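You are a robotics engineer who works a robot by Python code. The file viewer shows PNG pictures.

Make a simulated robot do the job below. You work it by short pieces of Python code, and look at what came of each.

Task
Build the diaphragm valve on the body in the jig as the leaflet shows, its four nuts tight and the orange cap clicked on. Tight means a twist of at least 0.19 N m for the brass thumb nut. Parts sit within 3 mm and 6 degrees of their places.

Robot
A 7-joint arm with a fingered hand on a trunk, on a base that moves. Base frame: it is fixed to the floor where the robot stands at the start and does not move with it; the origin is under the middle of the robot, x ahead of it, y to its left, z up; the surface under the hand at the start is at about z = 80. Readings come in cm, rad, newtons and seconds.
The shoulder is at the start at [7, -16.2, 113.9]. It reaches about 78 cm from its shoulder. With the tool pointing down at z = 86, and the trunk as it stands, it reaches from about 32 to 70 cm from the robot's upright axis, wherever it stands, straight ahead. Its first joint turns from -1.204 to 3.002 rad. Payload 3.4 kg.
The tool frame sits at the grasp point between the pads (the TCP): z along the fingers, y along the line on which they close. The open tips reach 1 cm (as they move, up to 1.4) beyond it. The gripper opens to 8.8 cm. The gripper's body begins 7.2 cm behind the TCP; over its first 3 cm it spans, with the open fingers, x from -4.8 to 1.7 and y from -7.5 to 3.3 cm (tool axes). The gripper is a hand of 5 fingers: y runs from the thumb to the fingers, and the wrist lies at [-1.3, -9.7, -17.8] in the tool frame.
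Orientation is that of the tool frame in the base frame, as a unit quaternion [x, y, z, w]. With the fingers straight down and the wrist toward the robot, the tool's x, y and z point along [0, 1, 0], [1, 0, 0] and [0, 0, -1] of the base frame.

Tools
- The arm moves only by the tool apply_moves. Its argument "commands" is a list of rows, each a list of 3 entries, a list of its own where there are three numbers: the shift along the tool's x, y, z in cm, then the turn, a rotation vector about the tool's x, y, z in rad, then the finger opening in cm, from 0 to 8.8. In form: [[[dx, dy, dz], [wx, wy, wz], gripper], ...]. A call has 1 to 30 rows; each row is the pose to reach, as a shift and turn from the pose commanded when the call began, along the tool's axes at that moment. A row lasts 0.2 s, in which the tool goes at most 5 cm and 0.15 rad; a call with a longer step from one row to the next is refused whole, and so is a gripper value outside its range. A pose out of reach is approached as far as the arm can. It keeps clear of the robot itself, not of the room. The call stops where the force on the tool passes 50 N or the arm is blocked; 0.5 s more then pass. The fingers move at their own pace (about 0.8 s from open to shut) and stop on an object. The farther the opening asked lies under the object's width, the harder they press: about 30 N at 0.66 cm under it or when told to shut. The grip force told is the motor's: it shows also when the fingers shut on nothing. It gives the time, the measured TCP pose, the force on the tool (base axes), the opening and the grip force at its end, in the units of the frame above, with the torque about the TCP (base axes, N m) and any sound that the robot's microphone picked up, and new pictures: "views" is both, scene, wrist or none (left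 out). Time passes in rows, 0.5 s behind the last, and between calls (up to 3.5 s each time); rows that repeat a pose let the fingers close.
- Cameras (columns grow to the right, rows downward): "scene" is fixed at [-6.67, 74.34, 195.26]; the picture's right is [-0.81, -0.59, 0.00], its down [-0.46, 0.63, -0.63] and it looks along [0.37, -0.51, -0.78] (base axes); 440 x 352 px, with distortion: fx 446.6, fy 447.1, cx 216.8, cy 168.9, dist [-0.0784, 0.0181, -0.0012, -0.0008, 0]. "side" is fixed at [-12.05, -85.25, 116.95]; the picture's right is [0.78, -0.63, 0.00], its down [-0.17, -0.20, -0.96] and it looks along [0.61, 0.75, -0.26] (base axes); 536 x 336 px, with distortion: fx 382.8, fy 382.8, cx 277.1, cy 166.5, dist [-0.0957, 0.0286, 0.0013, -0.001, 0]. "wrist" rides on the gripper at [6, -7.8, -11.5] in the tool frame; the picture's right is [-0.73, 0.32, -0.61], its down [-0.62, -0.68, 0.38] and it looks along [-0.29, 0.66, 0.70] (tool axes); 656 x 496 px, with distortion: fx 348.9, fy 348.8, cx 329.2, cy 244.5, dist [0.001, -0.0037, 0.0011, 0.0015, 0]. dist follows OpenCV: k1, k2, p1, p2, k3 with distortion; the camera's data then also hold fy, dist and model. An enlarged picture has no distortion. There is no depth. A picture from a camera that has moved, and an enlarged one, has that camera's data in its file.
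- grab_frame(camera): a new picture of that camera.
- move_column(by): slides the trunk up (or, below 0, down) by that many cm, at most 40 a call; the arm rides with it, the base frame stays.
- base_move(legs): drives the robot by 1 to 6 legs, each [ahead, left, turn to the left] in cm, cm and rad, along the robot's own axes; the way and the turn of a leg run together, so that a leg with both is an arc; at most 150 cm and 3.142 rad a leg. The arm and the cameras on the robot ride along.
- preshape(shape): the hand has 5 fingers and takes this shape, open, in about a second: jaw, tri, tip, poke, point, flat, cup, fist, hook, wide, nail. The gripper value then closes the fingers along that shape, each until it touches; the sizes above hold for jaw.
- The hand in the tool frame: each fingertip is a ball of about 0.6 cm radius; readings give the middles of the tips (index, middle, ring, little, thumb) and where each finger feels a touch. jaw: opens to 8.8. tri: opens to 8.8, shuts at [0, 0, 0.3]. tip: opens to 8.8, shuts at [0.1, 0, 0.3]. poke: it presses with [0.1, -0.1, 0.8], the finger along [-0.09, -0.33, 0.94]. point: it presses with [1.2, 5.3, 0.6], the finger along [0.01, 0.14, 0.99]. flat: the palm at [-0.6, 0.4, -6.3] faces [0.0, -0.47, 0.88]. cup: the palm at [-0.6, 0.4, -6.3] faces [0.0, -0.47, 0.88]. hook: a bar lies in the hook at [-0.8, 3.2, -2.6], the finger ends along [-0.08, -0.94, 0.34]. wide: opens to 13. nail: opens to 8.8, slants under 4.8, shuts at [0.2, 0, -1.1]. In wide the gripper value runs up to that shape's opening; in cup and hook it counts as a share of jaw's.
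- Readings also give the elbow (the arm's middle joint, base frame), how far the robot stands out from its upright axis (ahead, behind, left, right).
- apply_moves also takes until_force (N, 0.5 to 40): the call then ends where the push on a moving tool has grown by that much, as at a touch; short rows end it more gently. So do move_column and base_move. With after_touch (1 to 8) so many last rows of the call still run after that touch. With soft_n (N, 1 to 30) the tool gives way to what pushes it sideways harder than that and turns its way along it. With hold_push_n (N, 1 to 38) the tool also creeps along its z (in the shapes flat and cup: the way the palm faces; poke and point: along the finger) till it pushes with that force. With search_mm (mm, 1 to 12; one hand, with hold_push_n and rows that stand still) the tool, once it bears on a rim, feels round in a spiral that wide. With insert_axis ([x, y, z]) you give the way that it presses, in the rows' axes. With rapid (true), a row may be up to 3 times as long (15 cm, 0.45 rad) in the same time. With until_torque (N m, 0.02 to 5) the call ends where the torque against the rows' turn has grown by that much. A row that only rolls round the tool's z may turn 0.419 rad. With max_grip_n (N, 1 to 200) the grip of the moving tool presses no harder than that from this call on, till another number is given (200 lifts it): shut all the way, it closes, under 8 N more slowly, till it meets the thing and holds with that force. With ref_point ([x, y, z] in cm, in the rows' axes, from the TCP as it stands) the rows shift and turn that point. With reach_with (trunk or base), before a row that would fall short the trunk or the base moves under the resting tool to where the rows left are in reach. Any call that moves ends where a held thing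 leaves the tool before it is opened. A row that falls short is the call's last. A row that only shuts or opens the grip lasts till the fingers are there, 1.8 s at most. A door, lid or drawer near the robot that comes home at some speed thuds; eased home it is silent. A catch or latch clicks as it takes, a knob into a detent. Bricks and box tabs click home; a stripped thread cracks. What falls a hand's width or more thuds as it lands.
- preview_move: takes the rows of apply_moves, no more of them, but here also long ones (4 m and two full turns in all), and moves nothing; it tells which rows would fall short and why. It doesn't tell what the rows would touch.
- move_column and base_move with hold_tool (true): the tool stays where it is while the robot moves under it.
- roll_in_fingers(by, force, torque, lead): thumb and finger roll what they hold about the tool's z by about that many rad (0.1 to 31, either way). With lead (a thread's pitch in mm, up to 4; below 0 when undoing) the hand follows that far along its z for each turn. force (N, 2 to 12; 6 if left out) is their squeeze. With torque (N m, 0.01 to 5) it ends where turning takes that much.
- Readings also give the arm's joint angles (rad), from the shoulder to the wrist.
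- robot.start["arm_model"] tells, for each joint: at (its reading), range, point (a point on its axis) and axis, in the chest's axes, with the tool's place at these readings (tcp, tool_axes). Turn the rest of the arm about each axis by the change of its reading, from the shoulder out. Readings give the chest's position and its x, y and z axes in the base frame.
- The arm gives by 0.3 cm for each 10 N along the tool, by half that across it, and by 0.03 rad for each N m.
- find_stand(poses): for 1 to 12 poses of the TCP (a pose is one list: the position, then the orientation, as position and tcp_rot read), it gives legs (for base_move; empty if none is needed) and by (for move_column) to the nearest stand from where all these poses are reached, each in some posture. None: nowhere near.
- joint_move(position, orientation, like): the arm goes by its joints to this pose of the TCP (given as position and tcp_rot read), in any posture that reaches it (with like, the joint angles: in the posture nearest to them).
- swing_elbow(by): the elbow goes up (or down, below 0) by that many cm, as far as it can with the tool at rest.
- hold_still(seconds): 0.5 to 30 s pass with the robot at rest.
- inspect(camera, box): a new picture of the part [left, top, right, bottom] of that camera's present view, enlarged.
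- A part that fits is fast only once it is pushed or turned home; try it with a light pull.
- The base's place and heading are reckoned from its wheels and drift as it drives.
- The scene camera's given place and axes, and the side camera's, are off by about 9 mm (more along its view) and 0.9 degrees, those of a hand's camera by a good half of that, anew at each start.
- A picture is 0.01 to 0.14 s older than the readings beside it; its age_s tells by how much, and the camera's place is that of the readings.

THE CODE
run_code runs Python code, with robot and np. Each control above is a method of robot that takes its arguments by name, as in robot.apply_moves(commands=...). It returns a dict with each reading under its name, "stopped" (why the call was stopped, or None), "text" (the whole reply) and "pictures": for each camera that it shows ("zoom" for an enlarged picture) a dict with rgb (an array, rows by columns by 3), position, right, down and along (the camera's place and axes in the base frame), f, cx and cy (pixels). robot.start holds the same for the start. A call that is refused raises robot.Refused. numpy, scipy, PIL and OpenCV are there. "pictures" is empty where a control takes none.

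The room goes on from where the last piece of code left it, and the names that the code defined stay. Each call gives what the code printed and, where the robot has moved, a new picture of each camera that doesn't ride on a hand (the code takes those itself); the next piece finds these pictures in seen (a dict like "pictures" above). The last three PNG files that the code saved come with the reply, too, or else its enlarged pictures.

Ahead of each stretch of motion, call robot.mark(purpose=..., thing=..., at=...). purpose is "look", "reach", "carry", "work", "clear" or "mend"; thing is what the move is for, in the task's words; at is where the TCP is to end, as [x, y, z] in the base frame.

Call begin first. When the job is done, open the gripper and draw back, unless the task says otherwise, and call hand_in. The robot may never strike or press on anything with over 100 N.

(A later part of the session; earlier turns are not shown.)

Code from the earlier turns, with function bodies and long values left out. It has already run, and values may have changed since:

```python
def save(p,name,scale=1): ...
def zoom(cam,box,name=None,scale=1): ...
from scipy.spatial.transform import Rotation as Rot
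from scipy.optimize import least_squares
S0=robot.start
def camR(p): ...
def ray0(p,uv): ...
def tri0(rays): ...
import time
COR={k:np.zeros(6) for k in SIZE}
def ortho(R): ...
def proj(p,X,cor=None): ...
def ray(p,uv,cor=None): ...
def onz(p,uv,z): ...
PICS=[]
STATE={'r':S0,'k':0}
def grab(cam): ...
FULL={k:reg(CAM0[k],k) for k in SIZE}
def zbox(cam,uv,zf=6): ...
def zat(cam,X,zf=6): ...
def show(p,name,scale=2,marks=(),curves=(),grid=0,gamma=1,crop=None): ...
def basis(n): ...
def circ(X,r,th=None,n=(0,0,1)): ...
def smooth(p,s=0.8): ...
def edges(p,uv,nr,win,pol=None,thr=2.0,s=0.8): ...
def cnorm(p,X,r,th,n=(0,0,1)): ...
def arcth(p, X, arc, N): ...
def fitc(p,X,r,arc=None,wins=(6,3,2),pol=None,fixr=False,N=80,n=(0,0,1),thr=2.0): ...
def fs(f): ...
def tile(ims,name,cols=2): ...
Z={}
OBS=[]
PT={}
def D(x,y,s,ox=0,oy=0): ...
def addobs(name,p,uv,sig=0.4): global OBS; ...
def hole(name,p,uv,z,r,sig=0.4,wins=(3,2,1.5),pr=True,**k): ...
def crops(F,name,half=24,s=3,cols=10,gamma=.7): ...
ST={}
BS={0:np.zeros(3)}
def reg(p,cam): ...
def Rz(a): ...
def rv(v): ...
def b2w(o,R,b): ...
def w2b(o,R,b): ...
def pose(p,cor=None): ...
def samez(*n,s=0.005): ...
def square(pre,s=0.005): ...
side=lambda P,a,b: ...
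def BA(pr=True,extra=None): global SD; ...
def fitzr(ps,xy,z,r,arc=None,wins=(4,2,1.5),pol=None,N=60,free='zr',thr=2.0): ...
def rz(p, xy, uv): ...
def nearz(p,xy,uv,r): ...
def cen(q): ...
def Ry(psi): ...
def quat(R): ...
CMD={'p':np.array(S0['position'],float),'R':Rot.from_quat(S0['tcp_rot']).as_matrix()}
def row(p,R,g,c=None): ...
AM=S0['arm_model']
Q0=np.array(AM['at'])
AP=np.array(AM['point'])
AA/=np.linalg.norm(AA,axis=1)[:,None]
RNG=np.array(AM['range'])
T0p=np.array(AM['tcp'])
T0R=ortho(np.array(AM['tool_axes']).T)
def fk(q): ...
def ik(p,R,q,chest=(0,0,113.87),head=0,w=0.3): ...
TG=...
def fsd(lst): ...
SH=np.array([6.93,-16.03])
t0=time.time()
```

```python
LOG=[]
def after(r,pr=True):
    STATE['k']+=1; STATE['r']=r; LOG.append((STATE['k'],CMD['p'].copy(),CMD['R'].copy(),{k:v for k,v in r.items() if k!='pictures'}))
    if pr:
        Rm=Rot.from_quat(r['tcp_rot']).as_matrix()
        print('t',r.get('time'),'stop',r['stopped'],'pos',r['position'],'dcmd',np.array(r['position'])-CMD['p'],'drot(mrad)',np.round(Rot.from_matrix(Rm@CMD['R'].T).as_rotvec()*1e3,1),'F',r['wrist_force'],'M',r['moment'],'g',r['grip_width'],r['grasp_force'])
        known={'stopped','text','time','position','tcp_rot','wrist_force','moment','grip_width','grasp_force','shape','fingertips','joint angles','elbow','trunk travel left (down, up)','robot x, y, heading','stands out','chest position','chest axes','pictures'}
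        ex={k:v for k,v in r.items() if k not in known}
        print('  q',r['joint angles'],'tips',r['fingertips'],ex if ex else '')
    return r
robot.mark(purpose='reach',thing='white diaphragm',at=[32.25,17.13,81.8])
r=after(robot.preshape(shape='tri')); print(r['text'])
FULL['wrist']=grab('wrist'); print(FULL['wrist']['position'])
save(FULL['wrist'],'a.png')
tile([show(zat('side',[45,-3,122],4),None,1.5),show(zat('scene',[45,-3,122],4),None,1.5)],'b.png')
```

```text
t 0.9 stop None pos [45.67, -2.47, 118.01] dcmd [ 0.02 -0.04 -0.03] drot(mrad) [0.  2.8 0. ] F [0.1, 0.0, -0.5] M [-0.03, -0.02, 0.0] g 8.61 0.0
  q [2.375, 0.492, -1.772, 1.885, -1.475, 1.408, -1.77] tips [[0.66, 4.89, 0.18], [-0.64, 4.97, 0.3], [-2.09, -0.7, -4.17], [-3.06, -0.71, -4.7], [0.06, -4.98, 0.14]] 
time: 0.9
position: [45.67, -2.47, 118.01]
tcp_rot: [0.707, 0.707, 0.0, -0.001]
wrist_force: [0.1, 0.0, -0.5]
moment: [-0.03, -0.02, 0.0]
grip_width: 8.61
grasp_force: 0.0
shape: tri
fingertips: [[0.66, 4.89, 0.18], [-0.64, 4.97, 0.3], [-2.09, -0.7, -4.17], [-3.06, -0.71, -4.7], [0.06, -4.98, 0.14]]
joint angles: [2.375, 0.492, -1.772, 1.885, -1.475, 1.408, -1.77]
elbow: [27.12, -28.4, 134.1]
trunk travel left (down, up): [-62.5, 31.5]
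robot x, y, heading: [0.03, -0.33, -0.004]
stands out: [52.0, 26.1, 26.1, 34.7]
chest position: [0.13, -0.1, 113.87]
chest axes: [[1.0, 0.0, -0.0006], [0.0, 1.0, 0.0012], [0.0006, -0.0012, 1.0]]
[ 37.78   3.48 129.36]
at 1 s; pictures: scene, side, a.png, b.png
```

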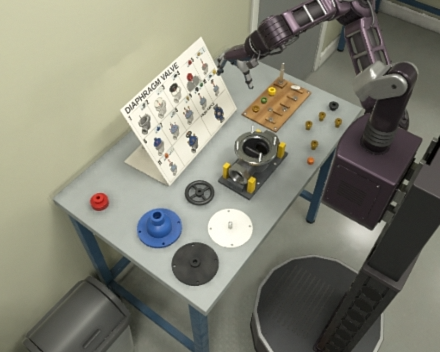

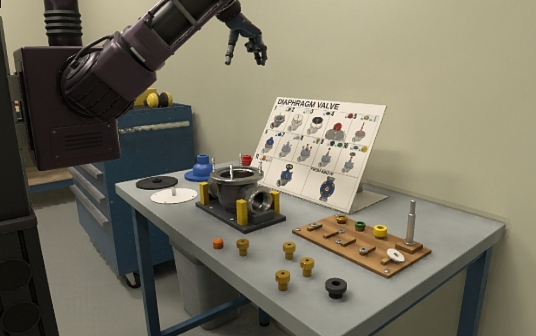

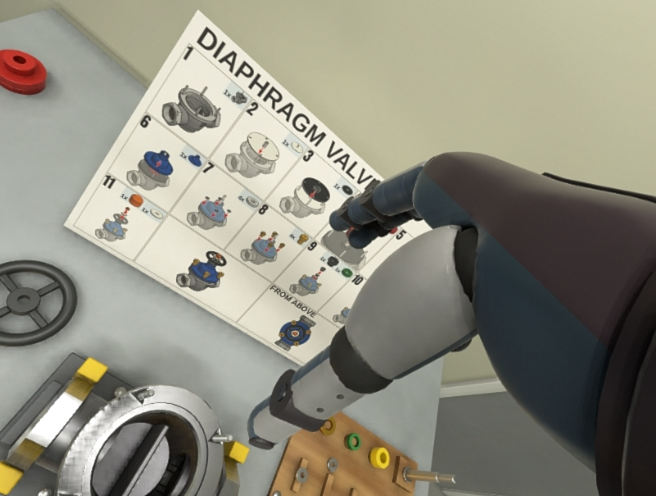

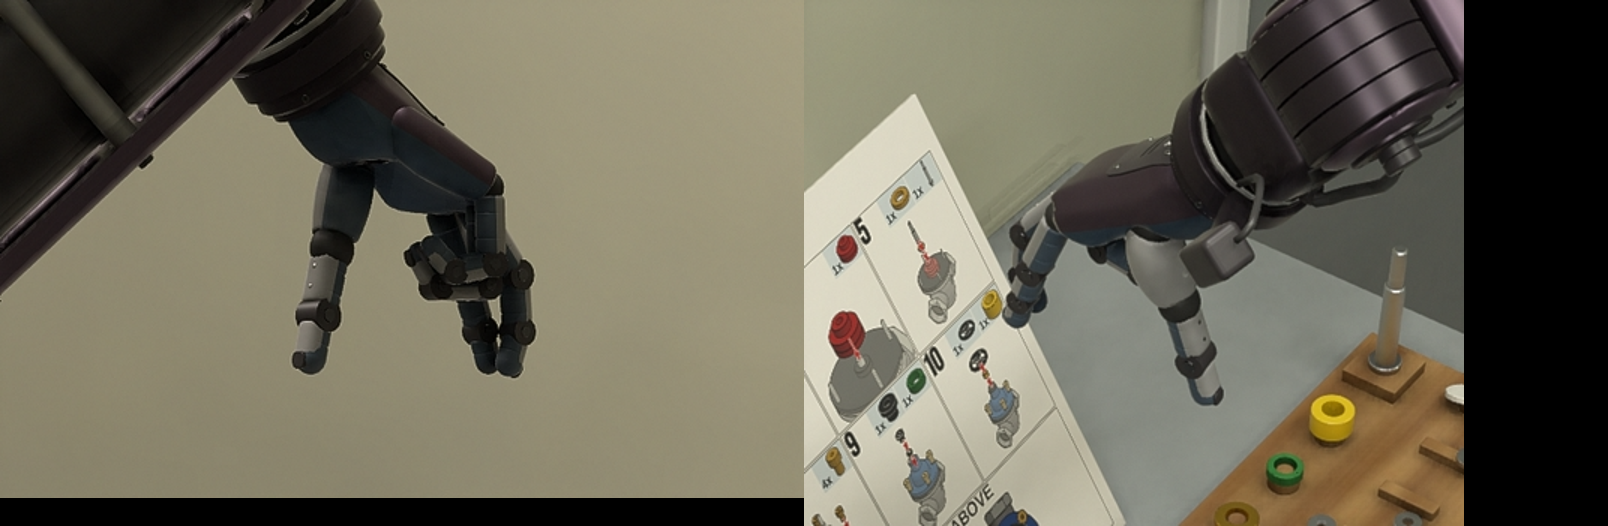

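```python
from scipy.spatial.transform import Slerp
CMD['g']=8.8
CMD['R']=Ry(0)
def plan(way,v=4.2,w=0.13,rnd=2.5,acc=2.5):
    # way: [(pos,R,grip)], in the readings' frame; gives poses on a rounded path with eased ends
    P=[CMD['p']]+[np.array(a[0],float) for a in way]; Rs=[CMD['R']]+[a[1] for a in way]; G=[CMD['g']]+[a[2] for a in way]
    L=[max(np.linalg.norm(P[i+1]-P[i])/v,Rot.from_matrix(Rs[i].T@Rs[i+1]).magnitude()/w,1e-3) for i in range(len(way))]
    s=np.r_[0,np.cumsum(L)]; ds=min(0.02,s[-1]/50); u=np.linspace(0,s[-1],int(s[-1]/ds)+1)
    rvs=[np.zeros(3)]
    for i in range(len(way)): rvs.append(rvs[-1]+Rot.from_matrix(Rs[i+1]@Rs[i].T).as_rotvec())
    tot=np.linalg.norm(rvs[-1])
    if max(np.linalg.norm(a) for a in rvs)<3.0: rvs=[Rot.from_matrix(R@Rs[0].T).as_rotvec() for R in Rs]
    Y=np.array([np.r_[P[i],rvs[i],G[i]] for i in range(len(P))]); Yd=np.stack([np.interp(u,s,Y[:,j]) for j in range(7)],1)
    if len(way)>1 and rnd>0:
        k=min(int(rnd/v/ds),len(u)-1)
        if k>1:
            pad=np.vstack([2*Yd[0]-Yd[k:0:-1],Yd,2*Yd[-1]-Yd[-2:-k-2:-1]]); ker=np.hanning(2*k+1);ker/=ker.sum()
            Yd=np.stack([np.convolve(pad[:,j],ker,'valid') for j in range(7)],1)
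    n=1
    while True:
        vel=np.minimum(1,np.minimum(np.arange(1,n+1),np.arange(n,0,-1))/acc)
        if vel.sum()>=s[-1]-1e-6: break
        n+=1
    uu=np.cumsum(vel)/vel.sum()*s[-1]; Yr=np.stack([np.interp(uu,u,Yd[:,j]) for j in range(7)],1)
    out=[(y[:3],rv(y[3:6])@Rs[0],float(np.clip(y[6],0,8.8))) for y in Yr]; out[-1]=(P[-1],Rs[-1],G[-1]); return out
def resync(r):
    CMD['p']=np.array(r['position'],float); CMD['R']=Rot.from_quat(r['tcp_rot']).as_matrix()
def run(poses,force=False,pr=True,**kw):
    assert len(poses)<=30,len(poses)
    rows=[row(*a) for a in poses]
    if not force:
        pv=robot.preview_move(commands=rows)
        if 'every row is in reach' not in pv['text']: print('NOT RUN:',pv['text'].split('fingertips')[0]); raise RuntimeError('reach')
    r=robot.apply_moves(commands=rows,**kw)
    CMD['p'],CMD['R'],CMD['g']=np.array(poses[-1][0],float),poses[-1][1],poses[-1][2]
    after(r,pr)
    if r['stopped'] or kw.get('hold_push_n') or kw.get('soft_n'): print('  TEXT:',r['text'].split('time:')[0]); resync(r)
    return r
def go(way,v=4.2,w=0.13,rnd=2.5,acc=2.5,**kw): return run(plan(way,v,w,rnd,acc),**kw)
PSI=50
pl=plan([([33.5,15.5,99],Ry(PSI),3.6),([32.25,17.13,87],Ry(PSI),3.2)])
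for a in pl: print(a[0],round(a[2],2))
r=run(pl)
FULL['wrist']=grab('wrist'); print(FULL['wrist']['position'])
show(FULL['wrist'],'a.png',1.6,marks=[proj(FULL['wrist'],PT[n]) for n in PT if n[0] in 'WKB'])
```

```text
[ 44.985  -1.449 116.999] 8.52
[ 43.656   0.512 114.916] 7.95
[ 41.995   2.964 112.312] 7.24
[ 40.333   5.416 109.708] 6.52
[ 38.672   7.868 107.105] 5.81
[ 37.01   10.32  104.501] 5.1
[ 35.349  12.772 101.897] 4.39
[33.745 15.136 99.235] 3.71
[33.141 15.968 95.551] 3.49
[32.736 16.496 91.664] 3.36
[32.412 16.919 88.555] 3.25
[32.25 17.13 87.  ] 3.2
t 3.9 stop None pos [32.05, 17.27, 86.51] dcmd [-0.2   0.14 -0.49] drot(mrad) [ 1.2 -2.6 -2.3] F [1.2, -0.8, 0.1] M [0.03, -0.01, 0.0] g 2.93 0.1
  q [1.592, -0.024, -1.955, 2.103, -2.449, 1.133, -1.583] tips [[0.66, 2.23, 0.38], [-0.78, 2.18, 0.46], [-2.07, -0.61, -4.66], [-3.08, -0.64, -5.2], [0.07, -2.19, 0.3]] {"joints allow a turn about the tool's z of": [0.873, -0.873]}
[22.33 15.3  97.94]
at 4 s; pictures: scene, side, a.png
```

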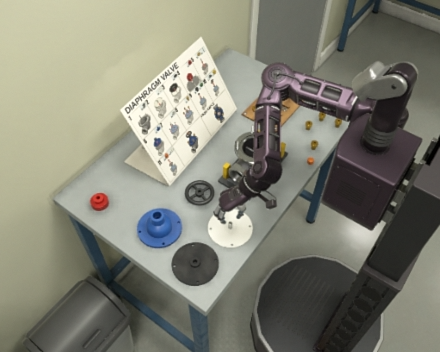

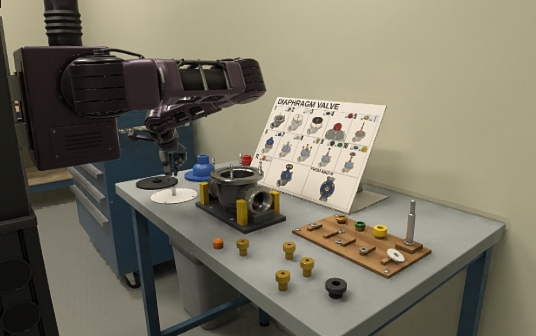

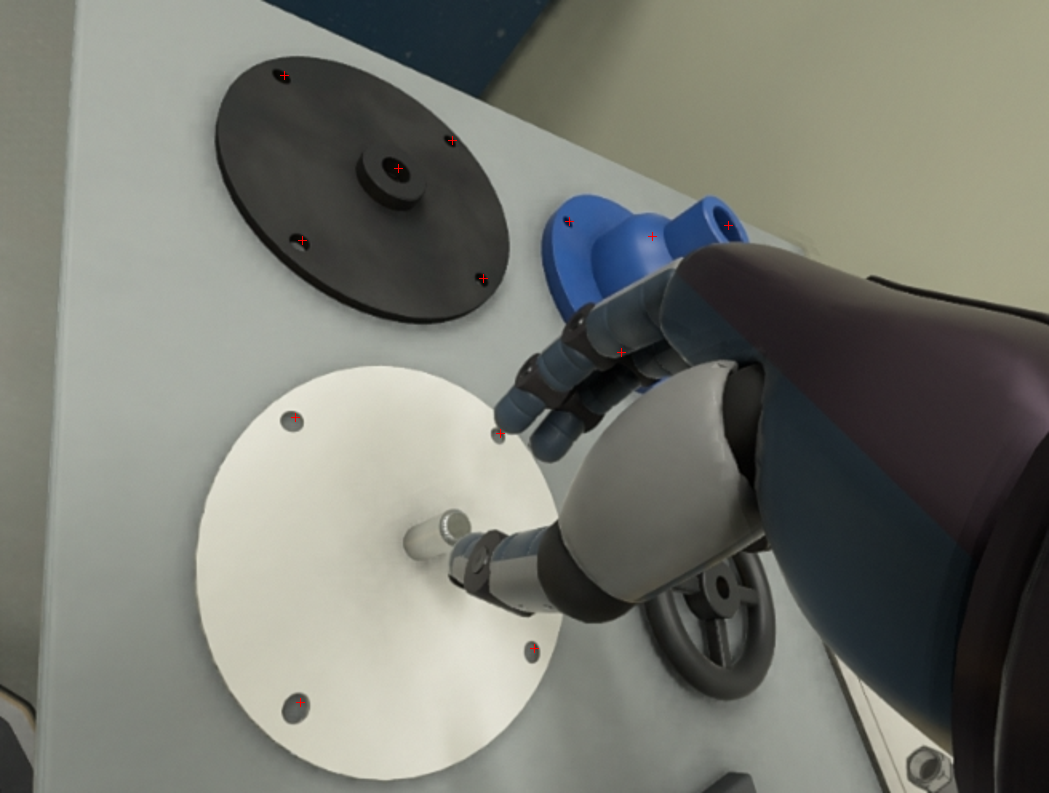

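```python
print(STATE['r']['text'])
for i in range(2):
    p=grab('wrist'); print(p['position'],p['right'],p['down'],p['along'],p['age_s'])
print(robot.preview_move(commands=[[[0,0,0],[0,0,0],3.2]])['text'])
def wh(name,r,X=None,zf=6,sig=1.0,wins=(14,6,3),add=True,**k):
    X=PT[name] if X is None else X
    p=zat('wrist',X,zf); f=fitc(p,X,r,wins=wins,**k); print(name,fs(f),'d',f['X']-X)
    if add and f['n']>25: addobs(name,p,f['uv'],sig)
    return f
def pre(names,r,zf=6):
    pass
F=[]
for n,uv,r_ in (('Wmp',(292,421),.365),('Wmm',(296,708),.365),('Wpm',(532,652),.365),('Kmp',(281,76),.365),('Kpp',(451,141),.365),('Kpm',(482,280),.365),('Kc',(396,169),.66),('Bmp',(567,221),.365),('Bc',(727,224),1.24),('wheel',(722,586),.54)):
    X=onz(FULL['wrist'],D(*uv,1.6),PT[n][2]); F.append(wh(n,r_,X,pol=1,wins=(6,3,2)))
crops(F,'a.png',half=30,s=4,cols=5)
```

```text
time: 3.9
position: [32.05, 17.27, 86.51]
tcp_rot: [0.343, 0.939, 0.001, 0.001]
wrist_force: [1.2, -0.8, 0.1]
moment: [0.03, -0.01, 0.0]
grip_width: 2.93
grasp_force: 0.1
shape: tri
fingertips: [[0.66, 2.23, 0.38], [-0.78, 2.18, 0.46], [-2.07, -0.61, -4.66], [-3.08, -0.64, -5.2], [0.07, -2.19, 0.3]]
joint angles: [1.592, -0.024, -1.955, 2.103, -2.449, 1.133, -1.583]
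elbow: [37.48, -12.56, 113.54]
joints allow a turn about the tool's z of: [0.873, -0.873]
trunk travel left (down, up): [-62.5, 31.5]
robot x, y, heading: [0.03, -0.33, -0.004]
stands out: [44.3, 26.1, 26.1, 26.1]
chest position: [0.08, -0.01, 113.89]
chest axes: [[1.0, 0.0, -0.0007], [0.0, 1.0, 0.0005], [0.0007, -0.0005, 1.0]]
[22.33 15.3  97.94] [ 0.762 -0.221  0.608] [ 0.039 -0.922 -0.384] [ 0.646  0.316 -0.695] 0.022
[22.33 15.3  97.94] [ 0.762 -0.221  0.608] [ 0.039 -0.922 -0.384] [ 0.646  0.316 -0.695] 0.022
every row is in reach
fingertips at the last pose, as now bent (base frame): [[33.0, 19.4, 86.5], [34.2, 18.4, 86.5], [33.4, 15.4, 91.6], [34.1, 14.8, 92.1], [30.7, 15.6, 86.6]]
Wmp X=[28.283 21.461 80.185] r=0.374 rms=0.22 n=80 d [ 0.011 -0.032  0.   ]
Wmm X=[27.675 13.15  80.185] r=0.373 rms=0.27 n=78 d [ 0.015 -0.03   0.   ]
Wpm X=[35.992 12.535 80.185] r=0.376 rms=0.17 n=80 d [ 0.01 -0.03  0.  ]
Kmp X=[29.061 36.798 80.467] r=0.381 rms=0.33 n=80 d [ 0.037 -0.03   0.   ]
Kpp X=[37.402 36.802 80.467] r=0.377 rms=0.28 n=80 d [-0.049 -0.064  0.   ]
Kpm X=[37.405 28.467 80.467] r=0.379 rms=0.20 n=69 d [ 0.004 -0.005  0.   ]
Kc X=[33.235 32.634 81.382] r=0.676 rms=0.08 n=80 d [ 0.021 -0.065  0.   ]
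Bmp X=[44.416 33.447 80.866] r=0.372 rms=0.24 n=80 d [ 0.08  -0.079  0.   ]
Bc X=[49.074 29.959 87.268] r=1.218 rms=0.45 n=23 d [ 0.034 -0.091  0.   ]
wheel X=[47.376 12.605 81.238] r=0.548 rms=0.07 n=80 d [ 0.05  -0.105  0.   ]
at 4 s; pictures: scene, side, a.png
```

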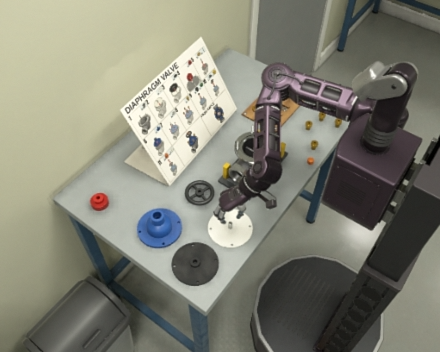

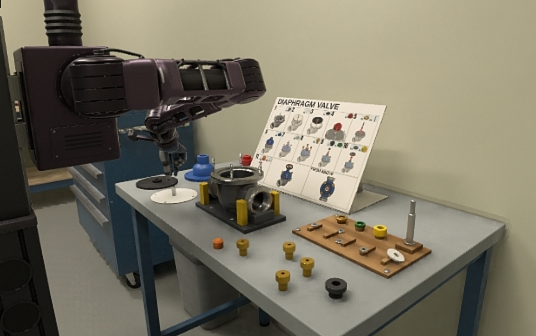

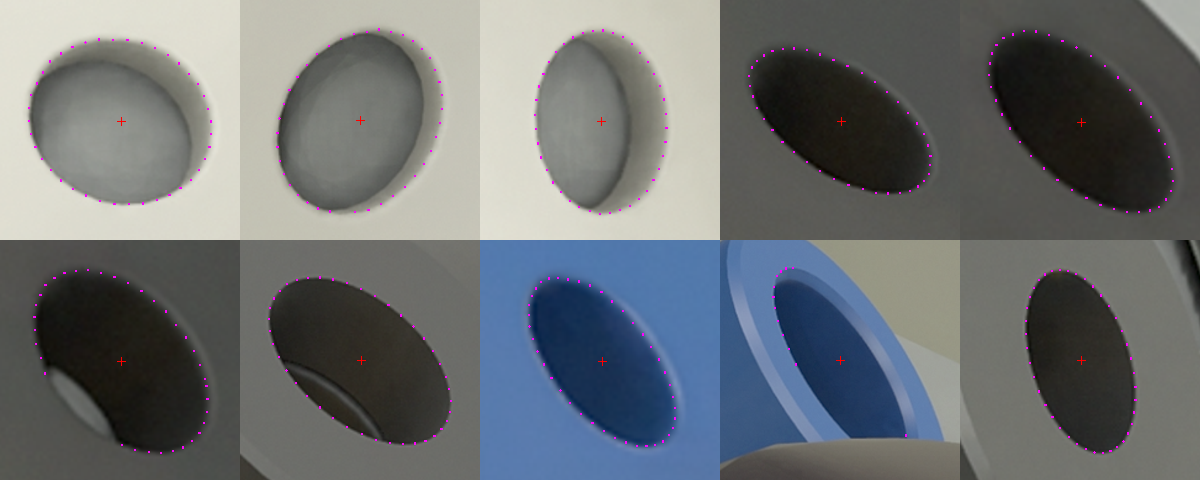

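```python
BA()
print({k:v for k,v in ST.items()}); print(cen('W'),cen('S'),SD['Wpp'])
CO=np.array([6,-7.8,-11.5]); 
RC=ortho(np.mean([Rot.from_quat(l[3]['tcp_rot']).as_matrix().T@[p for p in PICS if p['cam']=='wrist' and p['k']==l[0]][0]['R0'] for l in LOG],0)); print(RC.T)
def tool_read(r=None):
    r=r or STATE['r']; return b2w(np.array(r['position'],float),Rot.from_quat(r['tcp_rot']).as_matrix(),STATE['b'])
def sph(p,X,r):
    o,_=pose(p); return proj(p,circ(X,r,np.linspace(0,2*np.pi,40,endpoint=False),n=X-o))
tp,tR=tool_read(); tips=[tp+tR@np.array(t) for t in np.array(STATE['r']['fingertips'])[[0,1,4]]]
ims=[]
for c in ('scene','side','wrist'):
    p=zat(c,tp-[0,0,1] if c!='wrist' else tp,6 if c!='wrist' else 3); Z['t',c]=p
    ims.append(show(p,'abc'[len(ims)]+'.png',2.2 if c!='wrist' else 1.6,curves=[sph(p,t,.6) for t in tips],gamma=.7))
```

```text
cost 18.6 nobs 156
scene [-8.493 -8.484 -2.629 -0.492 -0.215 -1.003] +- [1.262 2.456 3.005 0.332 0.267 0.403]
side [ 7.387  1.312  9.475  0.418 -0.018  1.345] +- [1.061 3.578 1.321 0.319 0.324 0.303]
wrist [ 0.393  1.487  0.783  0.094  0.429 -0.011] +- [2.686 2.275 2.878 0.213 0.169 0.251]
{0: array([-0.   ,  0.   ,  0.   , -0.015, -0.009, -0.002]), 2: array([ 0.   ,  0.   , -0.   ,  0.005,  0.005, -0.001])}
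[32.268 16.977 80.151] [39.377 -6.404 94.42 ] [0.169 0.157 0.334]
[[-0.727  0.323 -0.607]
 [-0.623 -0.681  0.384]
 [-0.289  0.657  0.696]]
at 4 s; pictures: a.png, b.png, c.png
```

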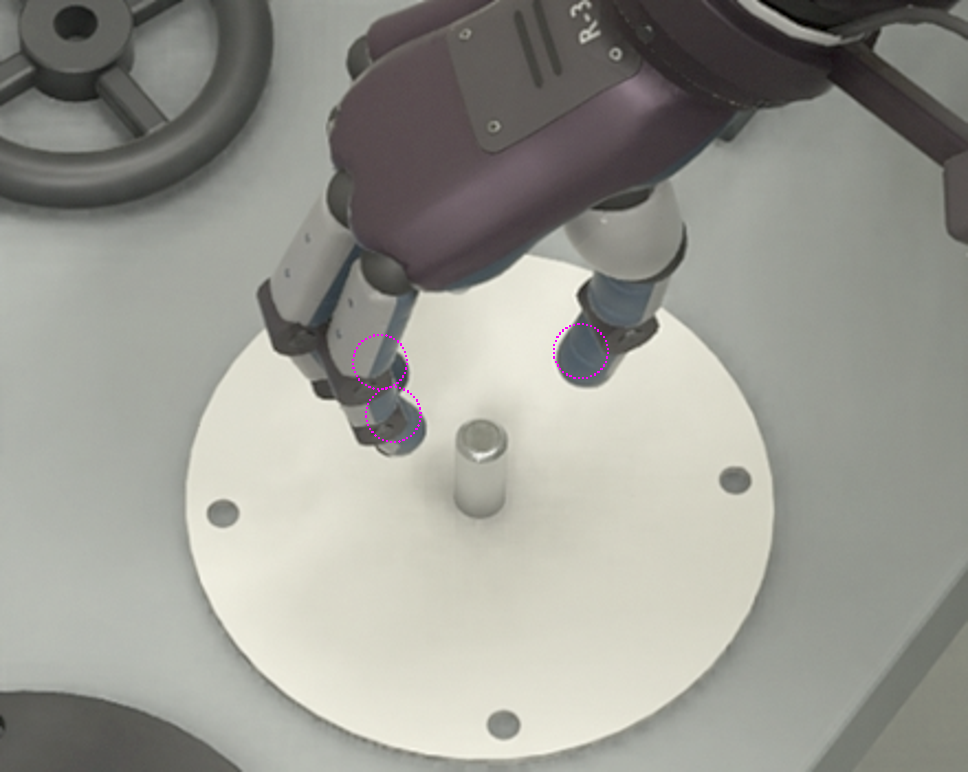

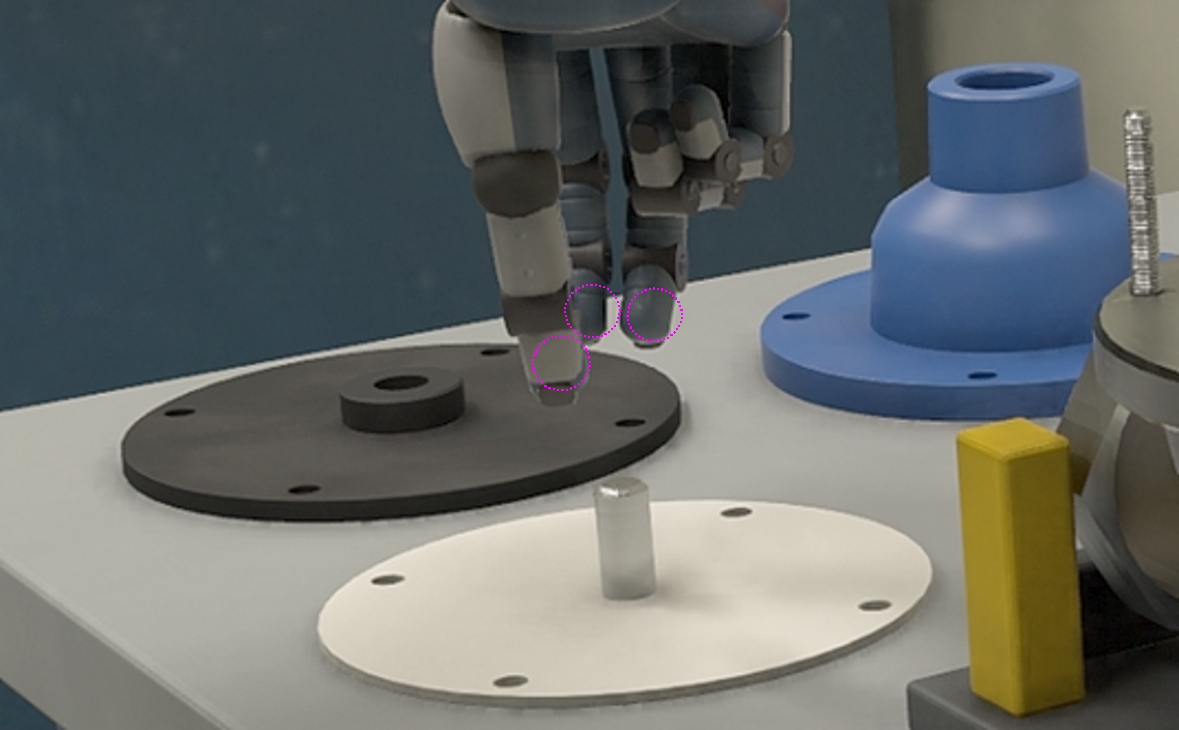

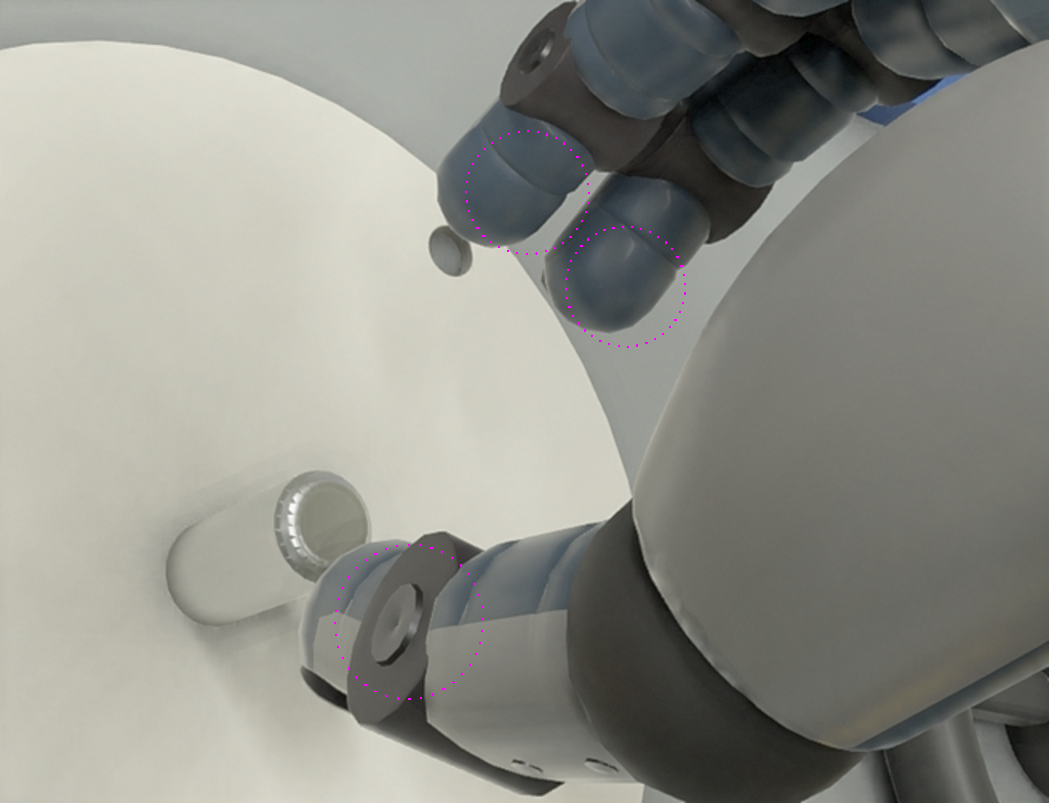

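```python
ob={'index':dict(wrist=(497,188),scene=(399,428),side=(582,314)),'middle':dict(wrist=(607,274),side=(648,316)),'thumb':dict(wrist=(378,618),scene=(585,358),side=(556,366))}
def toolR_cam(p): 
    o,R=pose(p); return o,R@rv(COR['wrist'][:3]).T@RC.T
o,Rt=toolR_cam(Z['t','wrist']); rd=np.array(STATE['r']['fingertips'])[[0,1,4]]
offs=[]
for (k,v),t in zip(ob.items(),rd):
    X,e=tri0([ray(Z['t',c],D(*uv,1.6 if c=='wrist' else 2.2)) for c,uv in v.items()]); print(k,X,np.round(e,2),'cam in tool',t-Rt.T@(X-o),'vs read',X-(tp+tR@t)); offs.append(t-Rt.T@(X-o))
print('nominal+cor',CO+RC@COR['wrist'][3:])
print(Rot.from_matrix(Rt@Ry(PSI).T).as_rotvec()*1e3)
```

```text
index [32.741 19.518 86.034] [0.04 0.04 0.06] cam in tool [  5.551  -7.945 -11.45 ] vs read [-0.243  0.117 -0.101]
middle [33.937 18.592 85.995] [0.02 0.02] cam in tool [  5.622  -8.059 -11.412] vs read [-0.115  0.158 -0.062]
thumb [30.429 15.697 86.117] [0.07 0.01 0.05] cam in tool [  5.655  -7.954 -11.44 ] vs read [-0.157  0.056 -0.087]
nominal+cor [  5.667  -8.069 -11.399]
[ 0.448 -2.335 -2.274]
at 4 s; pictures: none, as the robot has not moved
```

```python
CT=np.array([5.63,-8.0,-11.43])
def wfull():
    if FULL['wrist']['k']!=STATE['k']: FULL['wrist']=grab('wrist')
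    return FULL['wrist']
def tool(p=None):
    o,R=toolR_cam(p or wfull()); return o-R@CT,R
TRK=[]
def status():
    p,R=tool(); cp,cR=b2w(CMD['p'],CMD['R'],STATE['b']); TRK.append((STATE['k'],p,R,cp,cR))
    print('true',p,'true-cmd',p-cp,'rot',np.round(Rot.from_matrix(R@cR.T).as_rotvec()*1e3,1),'true-read',p-tool_read()[0]); return p,R
def aim(X,R=None,g=None):
    # command that takes the true TCP to X (world), by the present offset
    p,Rt=tool(); b=STATE['b']; Q=Rz(-BS[b][2])
    return (CMD['p']+Q@(np.array(X,float)-p), CMD['R'] if R is None else Q@R@Rt.T@Q.T@CMD['R'], CMD['g'] if g is None else g)
status()
W0=cen('W'); T=np.r_[W0[:2],81.8]-0.1*Ry(PSI)[:,1]
r=go([aim(T+[0,0,2.2],Ry(PSI)),aim(T,Ry(PSI),2.6)],v=2.0,rnd=1,acc=2,until_force=6)
status(); print(T)
tile([show(zat('scene',T,6),None,1.5),show(zat('wrist',T,3),None,1.1)],'a.png')
```

```text
true [31.903 17.378 86.432] true-cmd [-0.347  0.248 -0.568] rot [ 0.4 -2.3 -2.3] true-read [-0.147  0.108 -0.078]
t 6.3 stop None pos [32.59, 16.76, 82.12] dcmd [ 0.04   0.108 -0.248] drot(mrad) [ 2.3 -3.  -4.6] F [0.4, -0.3, 0.0] M [0.0, 0.02, -0.01] g 2.62 0.2
  q [1.494, -0.016, -2.039, 2.042, -2.573, 1.091, -1.58] tips [[0.8, 1.88, 0.39], [-0.86, 1.89, 0.32], [-2.07, -0.61, -4.66], [-3.08, -0.64, -5.2], [-0.02, -1.89, 0.21]] {"joints allow a turn about the tool's z of": [0.873, -1.047]}
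true [32.516 16.818 82.023] true-cmd [-0.034  0.165 -0.345] rot [ 0.6 -3.7 -3.7] true-read [-0.074  0.058 -0.097]
[32.204 16.9   81.8  ]
at 6 s; pictures: scene, side, a.png
```

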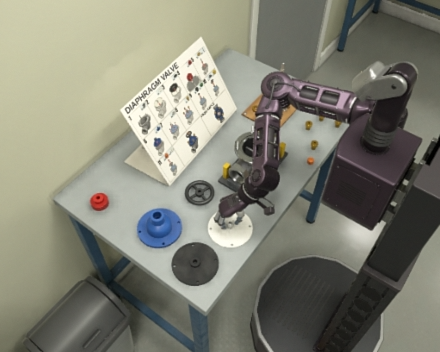

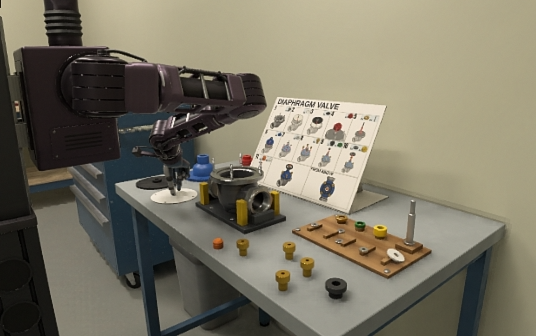

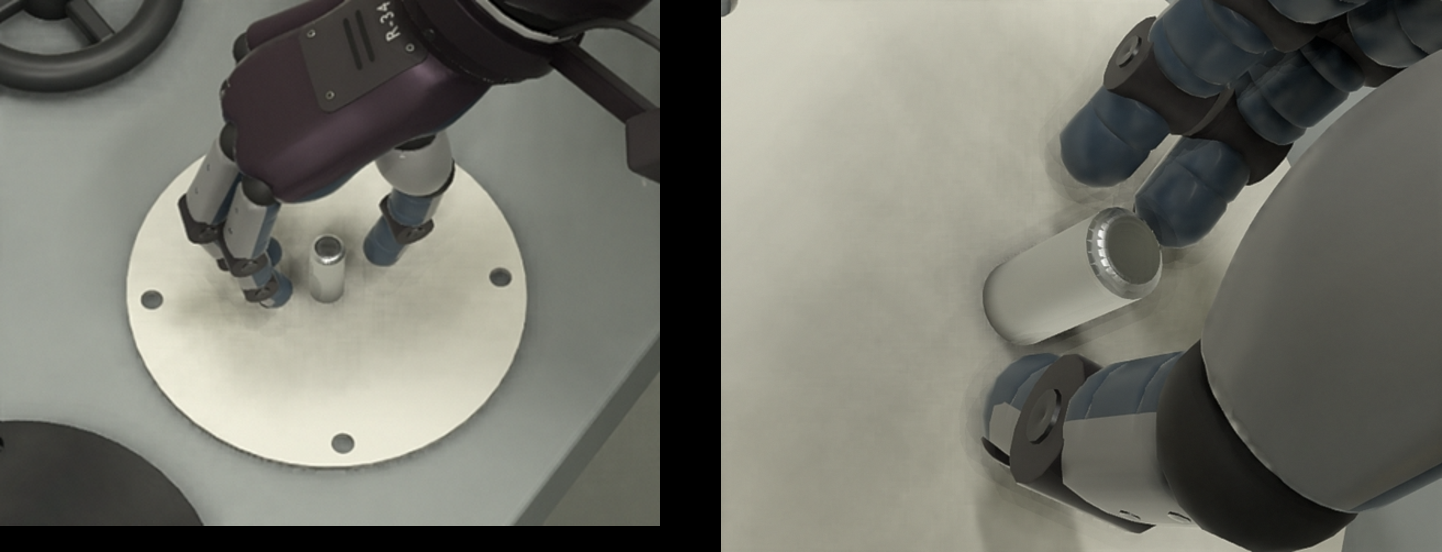

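```python
F=[wh(n,.374,pol=1,wins=(20,8,3)) for n in ('Wmp','Wmm','Wpp')]+[wh('Kc',.67,pol=1,wins=(20,8,3)),wh('Kpm',.374,pol=1,wins=(20,8,3))]
BA(); print(ST[STATE['k']]); status()
crops(F,'a.png',half=30,s=4,cols=5)
```

```text
Wmp X=[28.459 21.417 80.151] r=0.373 rms=0.24 n=80 d [ 0.044 -0.031  0.   ]
Wmm X=[27.807 13.139 80.151] r=0.328 rms=0.57 n=36 d [0.01  0.014 0.   ]
Wpp X=[36.626 20.612 80.151] r=0.269 rms=0.37 n=16 d [-0.113 -0.217  0.   ]
Kc X=[33.38  32.53  81.355] r=0.673 rms=0.11 n=80 d [ 0.005 -0.084  0.   ]
Kpm X=[37.538 28.387 80.438] r=0.376 rms=0.29 n=80 d [-0.004 -0.052  0.   ]
cost 25.3 nobs 164
scene [-8.46  -8.352 -2.708 -0.56  -0.173 -1.115] +- [1.242 2.442 2.994 0.327 0.264 0.372]
side [7.338 1.228 9.558 0.446 0.012 1.289] +- [1.05  3.56  1.304 0.313 0.319 0.275]
wrist [0.164 0.99  0.441 0.081 0.382 0.002] +- [2.602 2.116 2.808 0.211 0.162 0.247]
[-0.     0.     0.001 -0.019 -0.     0.031]
true [32.488 16.869 82.051] true-cmd [-0.062  0.216 -0.317] rot [ 0.1 -3.4 -3. ] true-read [-0.102  0.109 -0.069]
at 6 s; pictures: a.png
```

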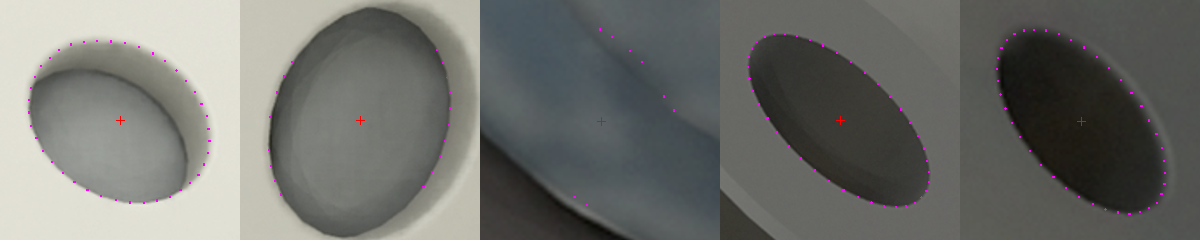

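```python
def drop(name,k=None):
    global OBS
    k=STATE['k'] if k is None else k
    OBS=[o for o in OBS if not(o[0]==name and o[1]['k']==k and o[1]['cam']=='wrist')]
drop('Wmm'); BA(False); W0=cen('W'); T=np.r_[W0[:2],81.9]-0.1*Ry(PSI)[:,1]; print(T,tool()[0])
a=aim(T)
r=run([(a[0],a[1],2.0),(a[0],a[1],1.6),(a[0],a[1],0)],max_grip_n=15)
status()
tile([show(zat('scene',T,6),None,1.5),show(zat('wrist',T,3),None,1.1)],'a.png')
```

```text
[32.232 16.939 81.9  ] [32.473 16.855 82.039]
t 8.4 stop None pos [32.2, 16.85, 82.08] dcmd [-0.109  0.114 -0.149] drot(mrad) [ 1.6 -4.9 -4.6] F [1.7, 0.7, -0.8] M [0.01, -0.06, 0.04] g 1.18 10.2
  q [1.489, -0.021, -2.04, 2.047, -2.578, 1.103, -1.571] tips [[0.77, 0.79, 0.21], [-0.66, 0.98, 0.18], [-2.11, -0.56, -5.38], [-3.08, -0.45, -5.95], [0.11, -0.75, 0.08]] {'mean force': [0.26, 0.23, 0.53], 'touch': [[0.34, 0.62, 0.21], [-0.38, 0.7, 0.4], None, None, [-0.04, -0.44, 0.14]], "joints allow a turn about the tool's z of": [0.873, -1.571]}
true [32.187 16.816 81.941] true-cmd [-0.122  0.08  -0.288] rot [ 0.7 -3.7 -4.6] true-read [-0.013 -0.034 -0.139]
at 8 s; pictures: scene, side, a.png
```

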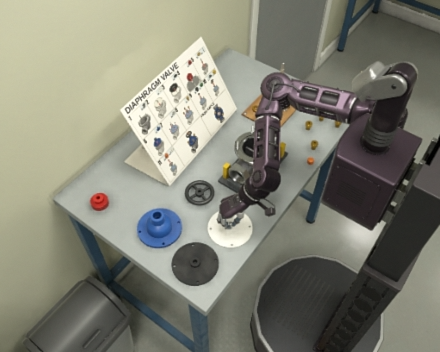

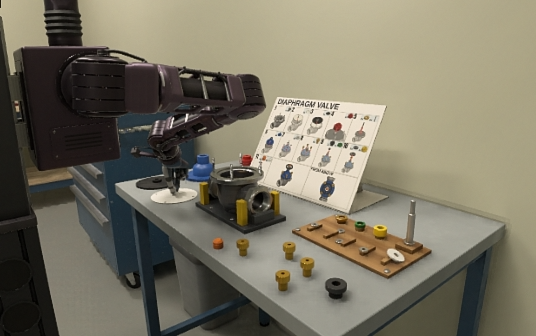

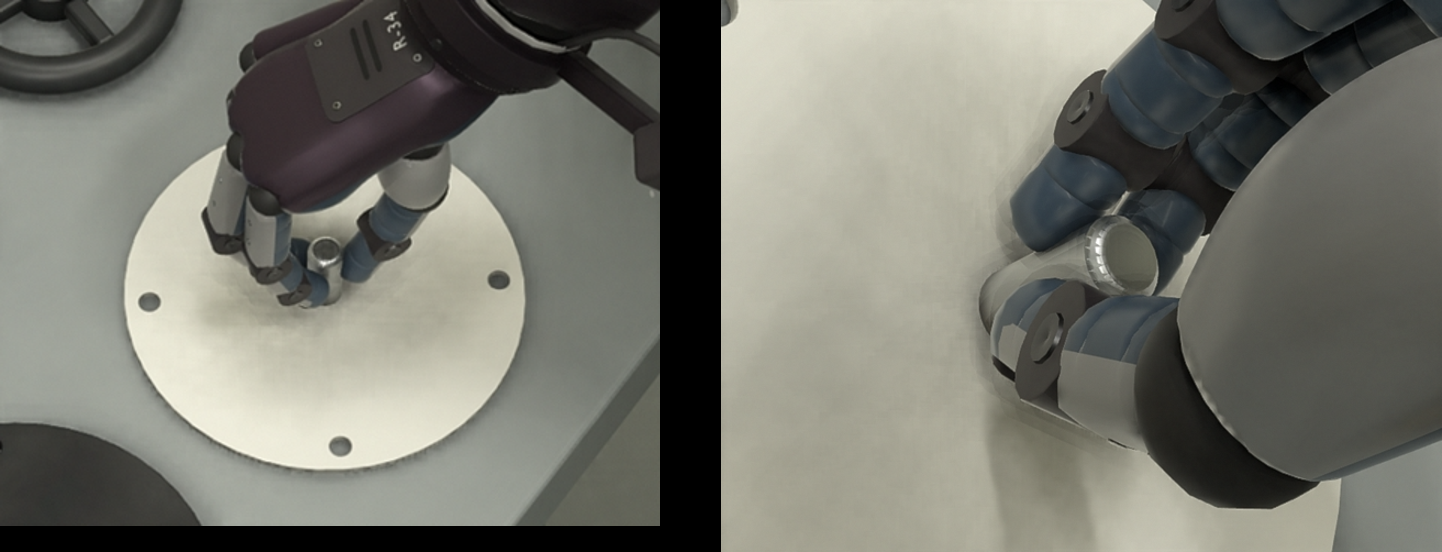

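```python
SC=cen('S'); print(SC)
robot.mark(purpose='carry',thing='white diaphragm',at=[SC[0],SC[1],92.8])
H=np.r_[SC[:2],97.7]-0.2*Ry(54.2)[:,1]
r=go([aim([32.2,16.8,87.5]),aim([33,14,98.7],Ry(51)),aim(H+[-.3,1.2,1.0],Ry(54.2)),aim(H,Ry(54.2))],v=3.2,rnd=3.5,acc=3)
status(); print(H)
ims=[show(zat('scene',SC,5),None,1.5),show(zat('side',SC,5),None,1.5)]; tile(ims,'a.png'); show(wfull(),'b.png',1.6,marks=[proj(wfull(),PT['S'+k]) for k in ('pp','pm','mp','mm')])
```

```text
[39.411 -6.379 94.4  ]
t 11.9 stop None pos [39.2, -6.42, 97.78] dcmd [-0.216  0.201 -0.208] drot(mrad) [ 1.5  4.6 -3.7] F [-0.1, 0.5, -0.7] M [-0.03, 0.01, 0.0] g 0.62 14.9
  q [1.916, 0.935, -1.913, 2.347, -1.805, 0.819, -2.56] tips [[0.69, 0.52, 0.29], [-0.82, 0.91, 0.32], [-2.09, -0.42, -5.47], [-3.08, -0.45, -5.95], [0.05, -0.62, 0.12]] {'touch': [[0.42, 0.52, 0.28], [-0.54, 0.67, 0.37], None, None, [-0.02, -0.34, 0.13]], "joints allow a turn about the tool's z of": [3.316, -0.175]}
true [39.119 -6.387 97.801] true-cmd [-0.297  0.234 -0.187] rot [-0.1  2.1 -1.6] true-read [-0.081  0.033  0.021]
[39.294 -6.541 97.7  ]
at 12 s; pictures: scene, side, a.png, b.png
```

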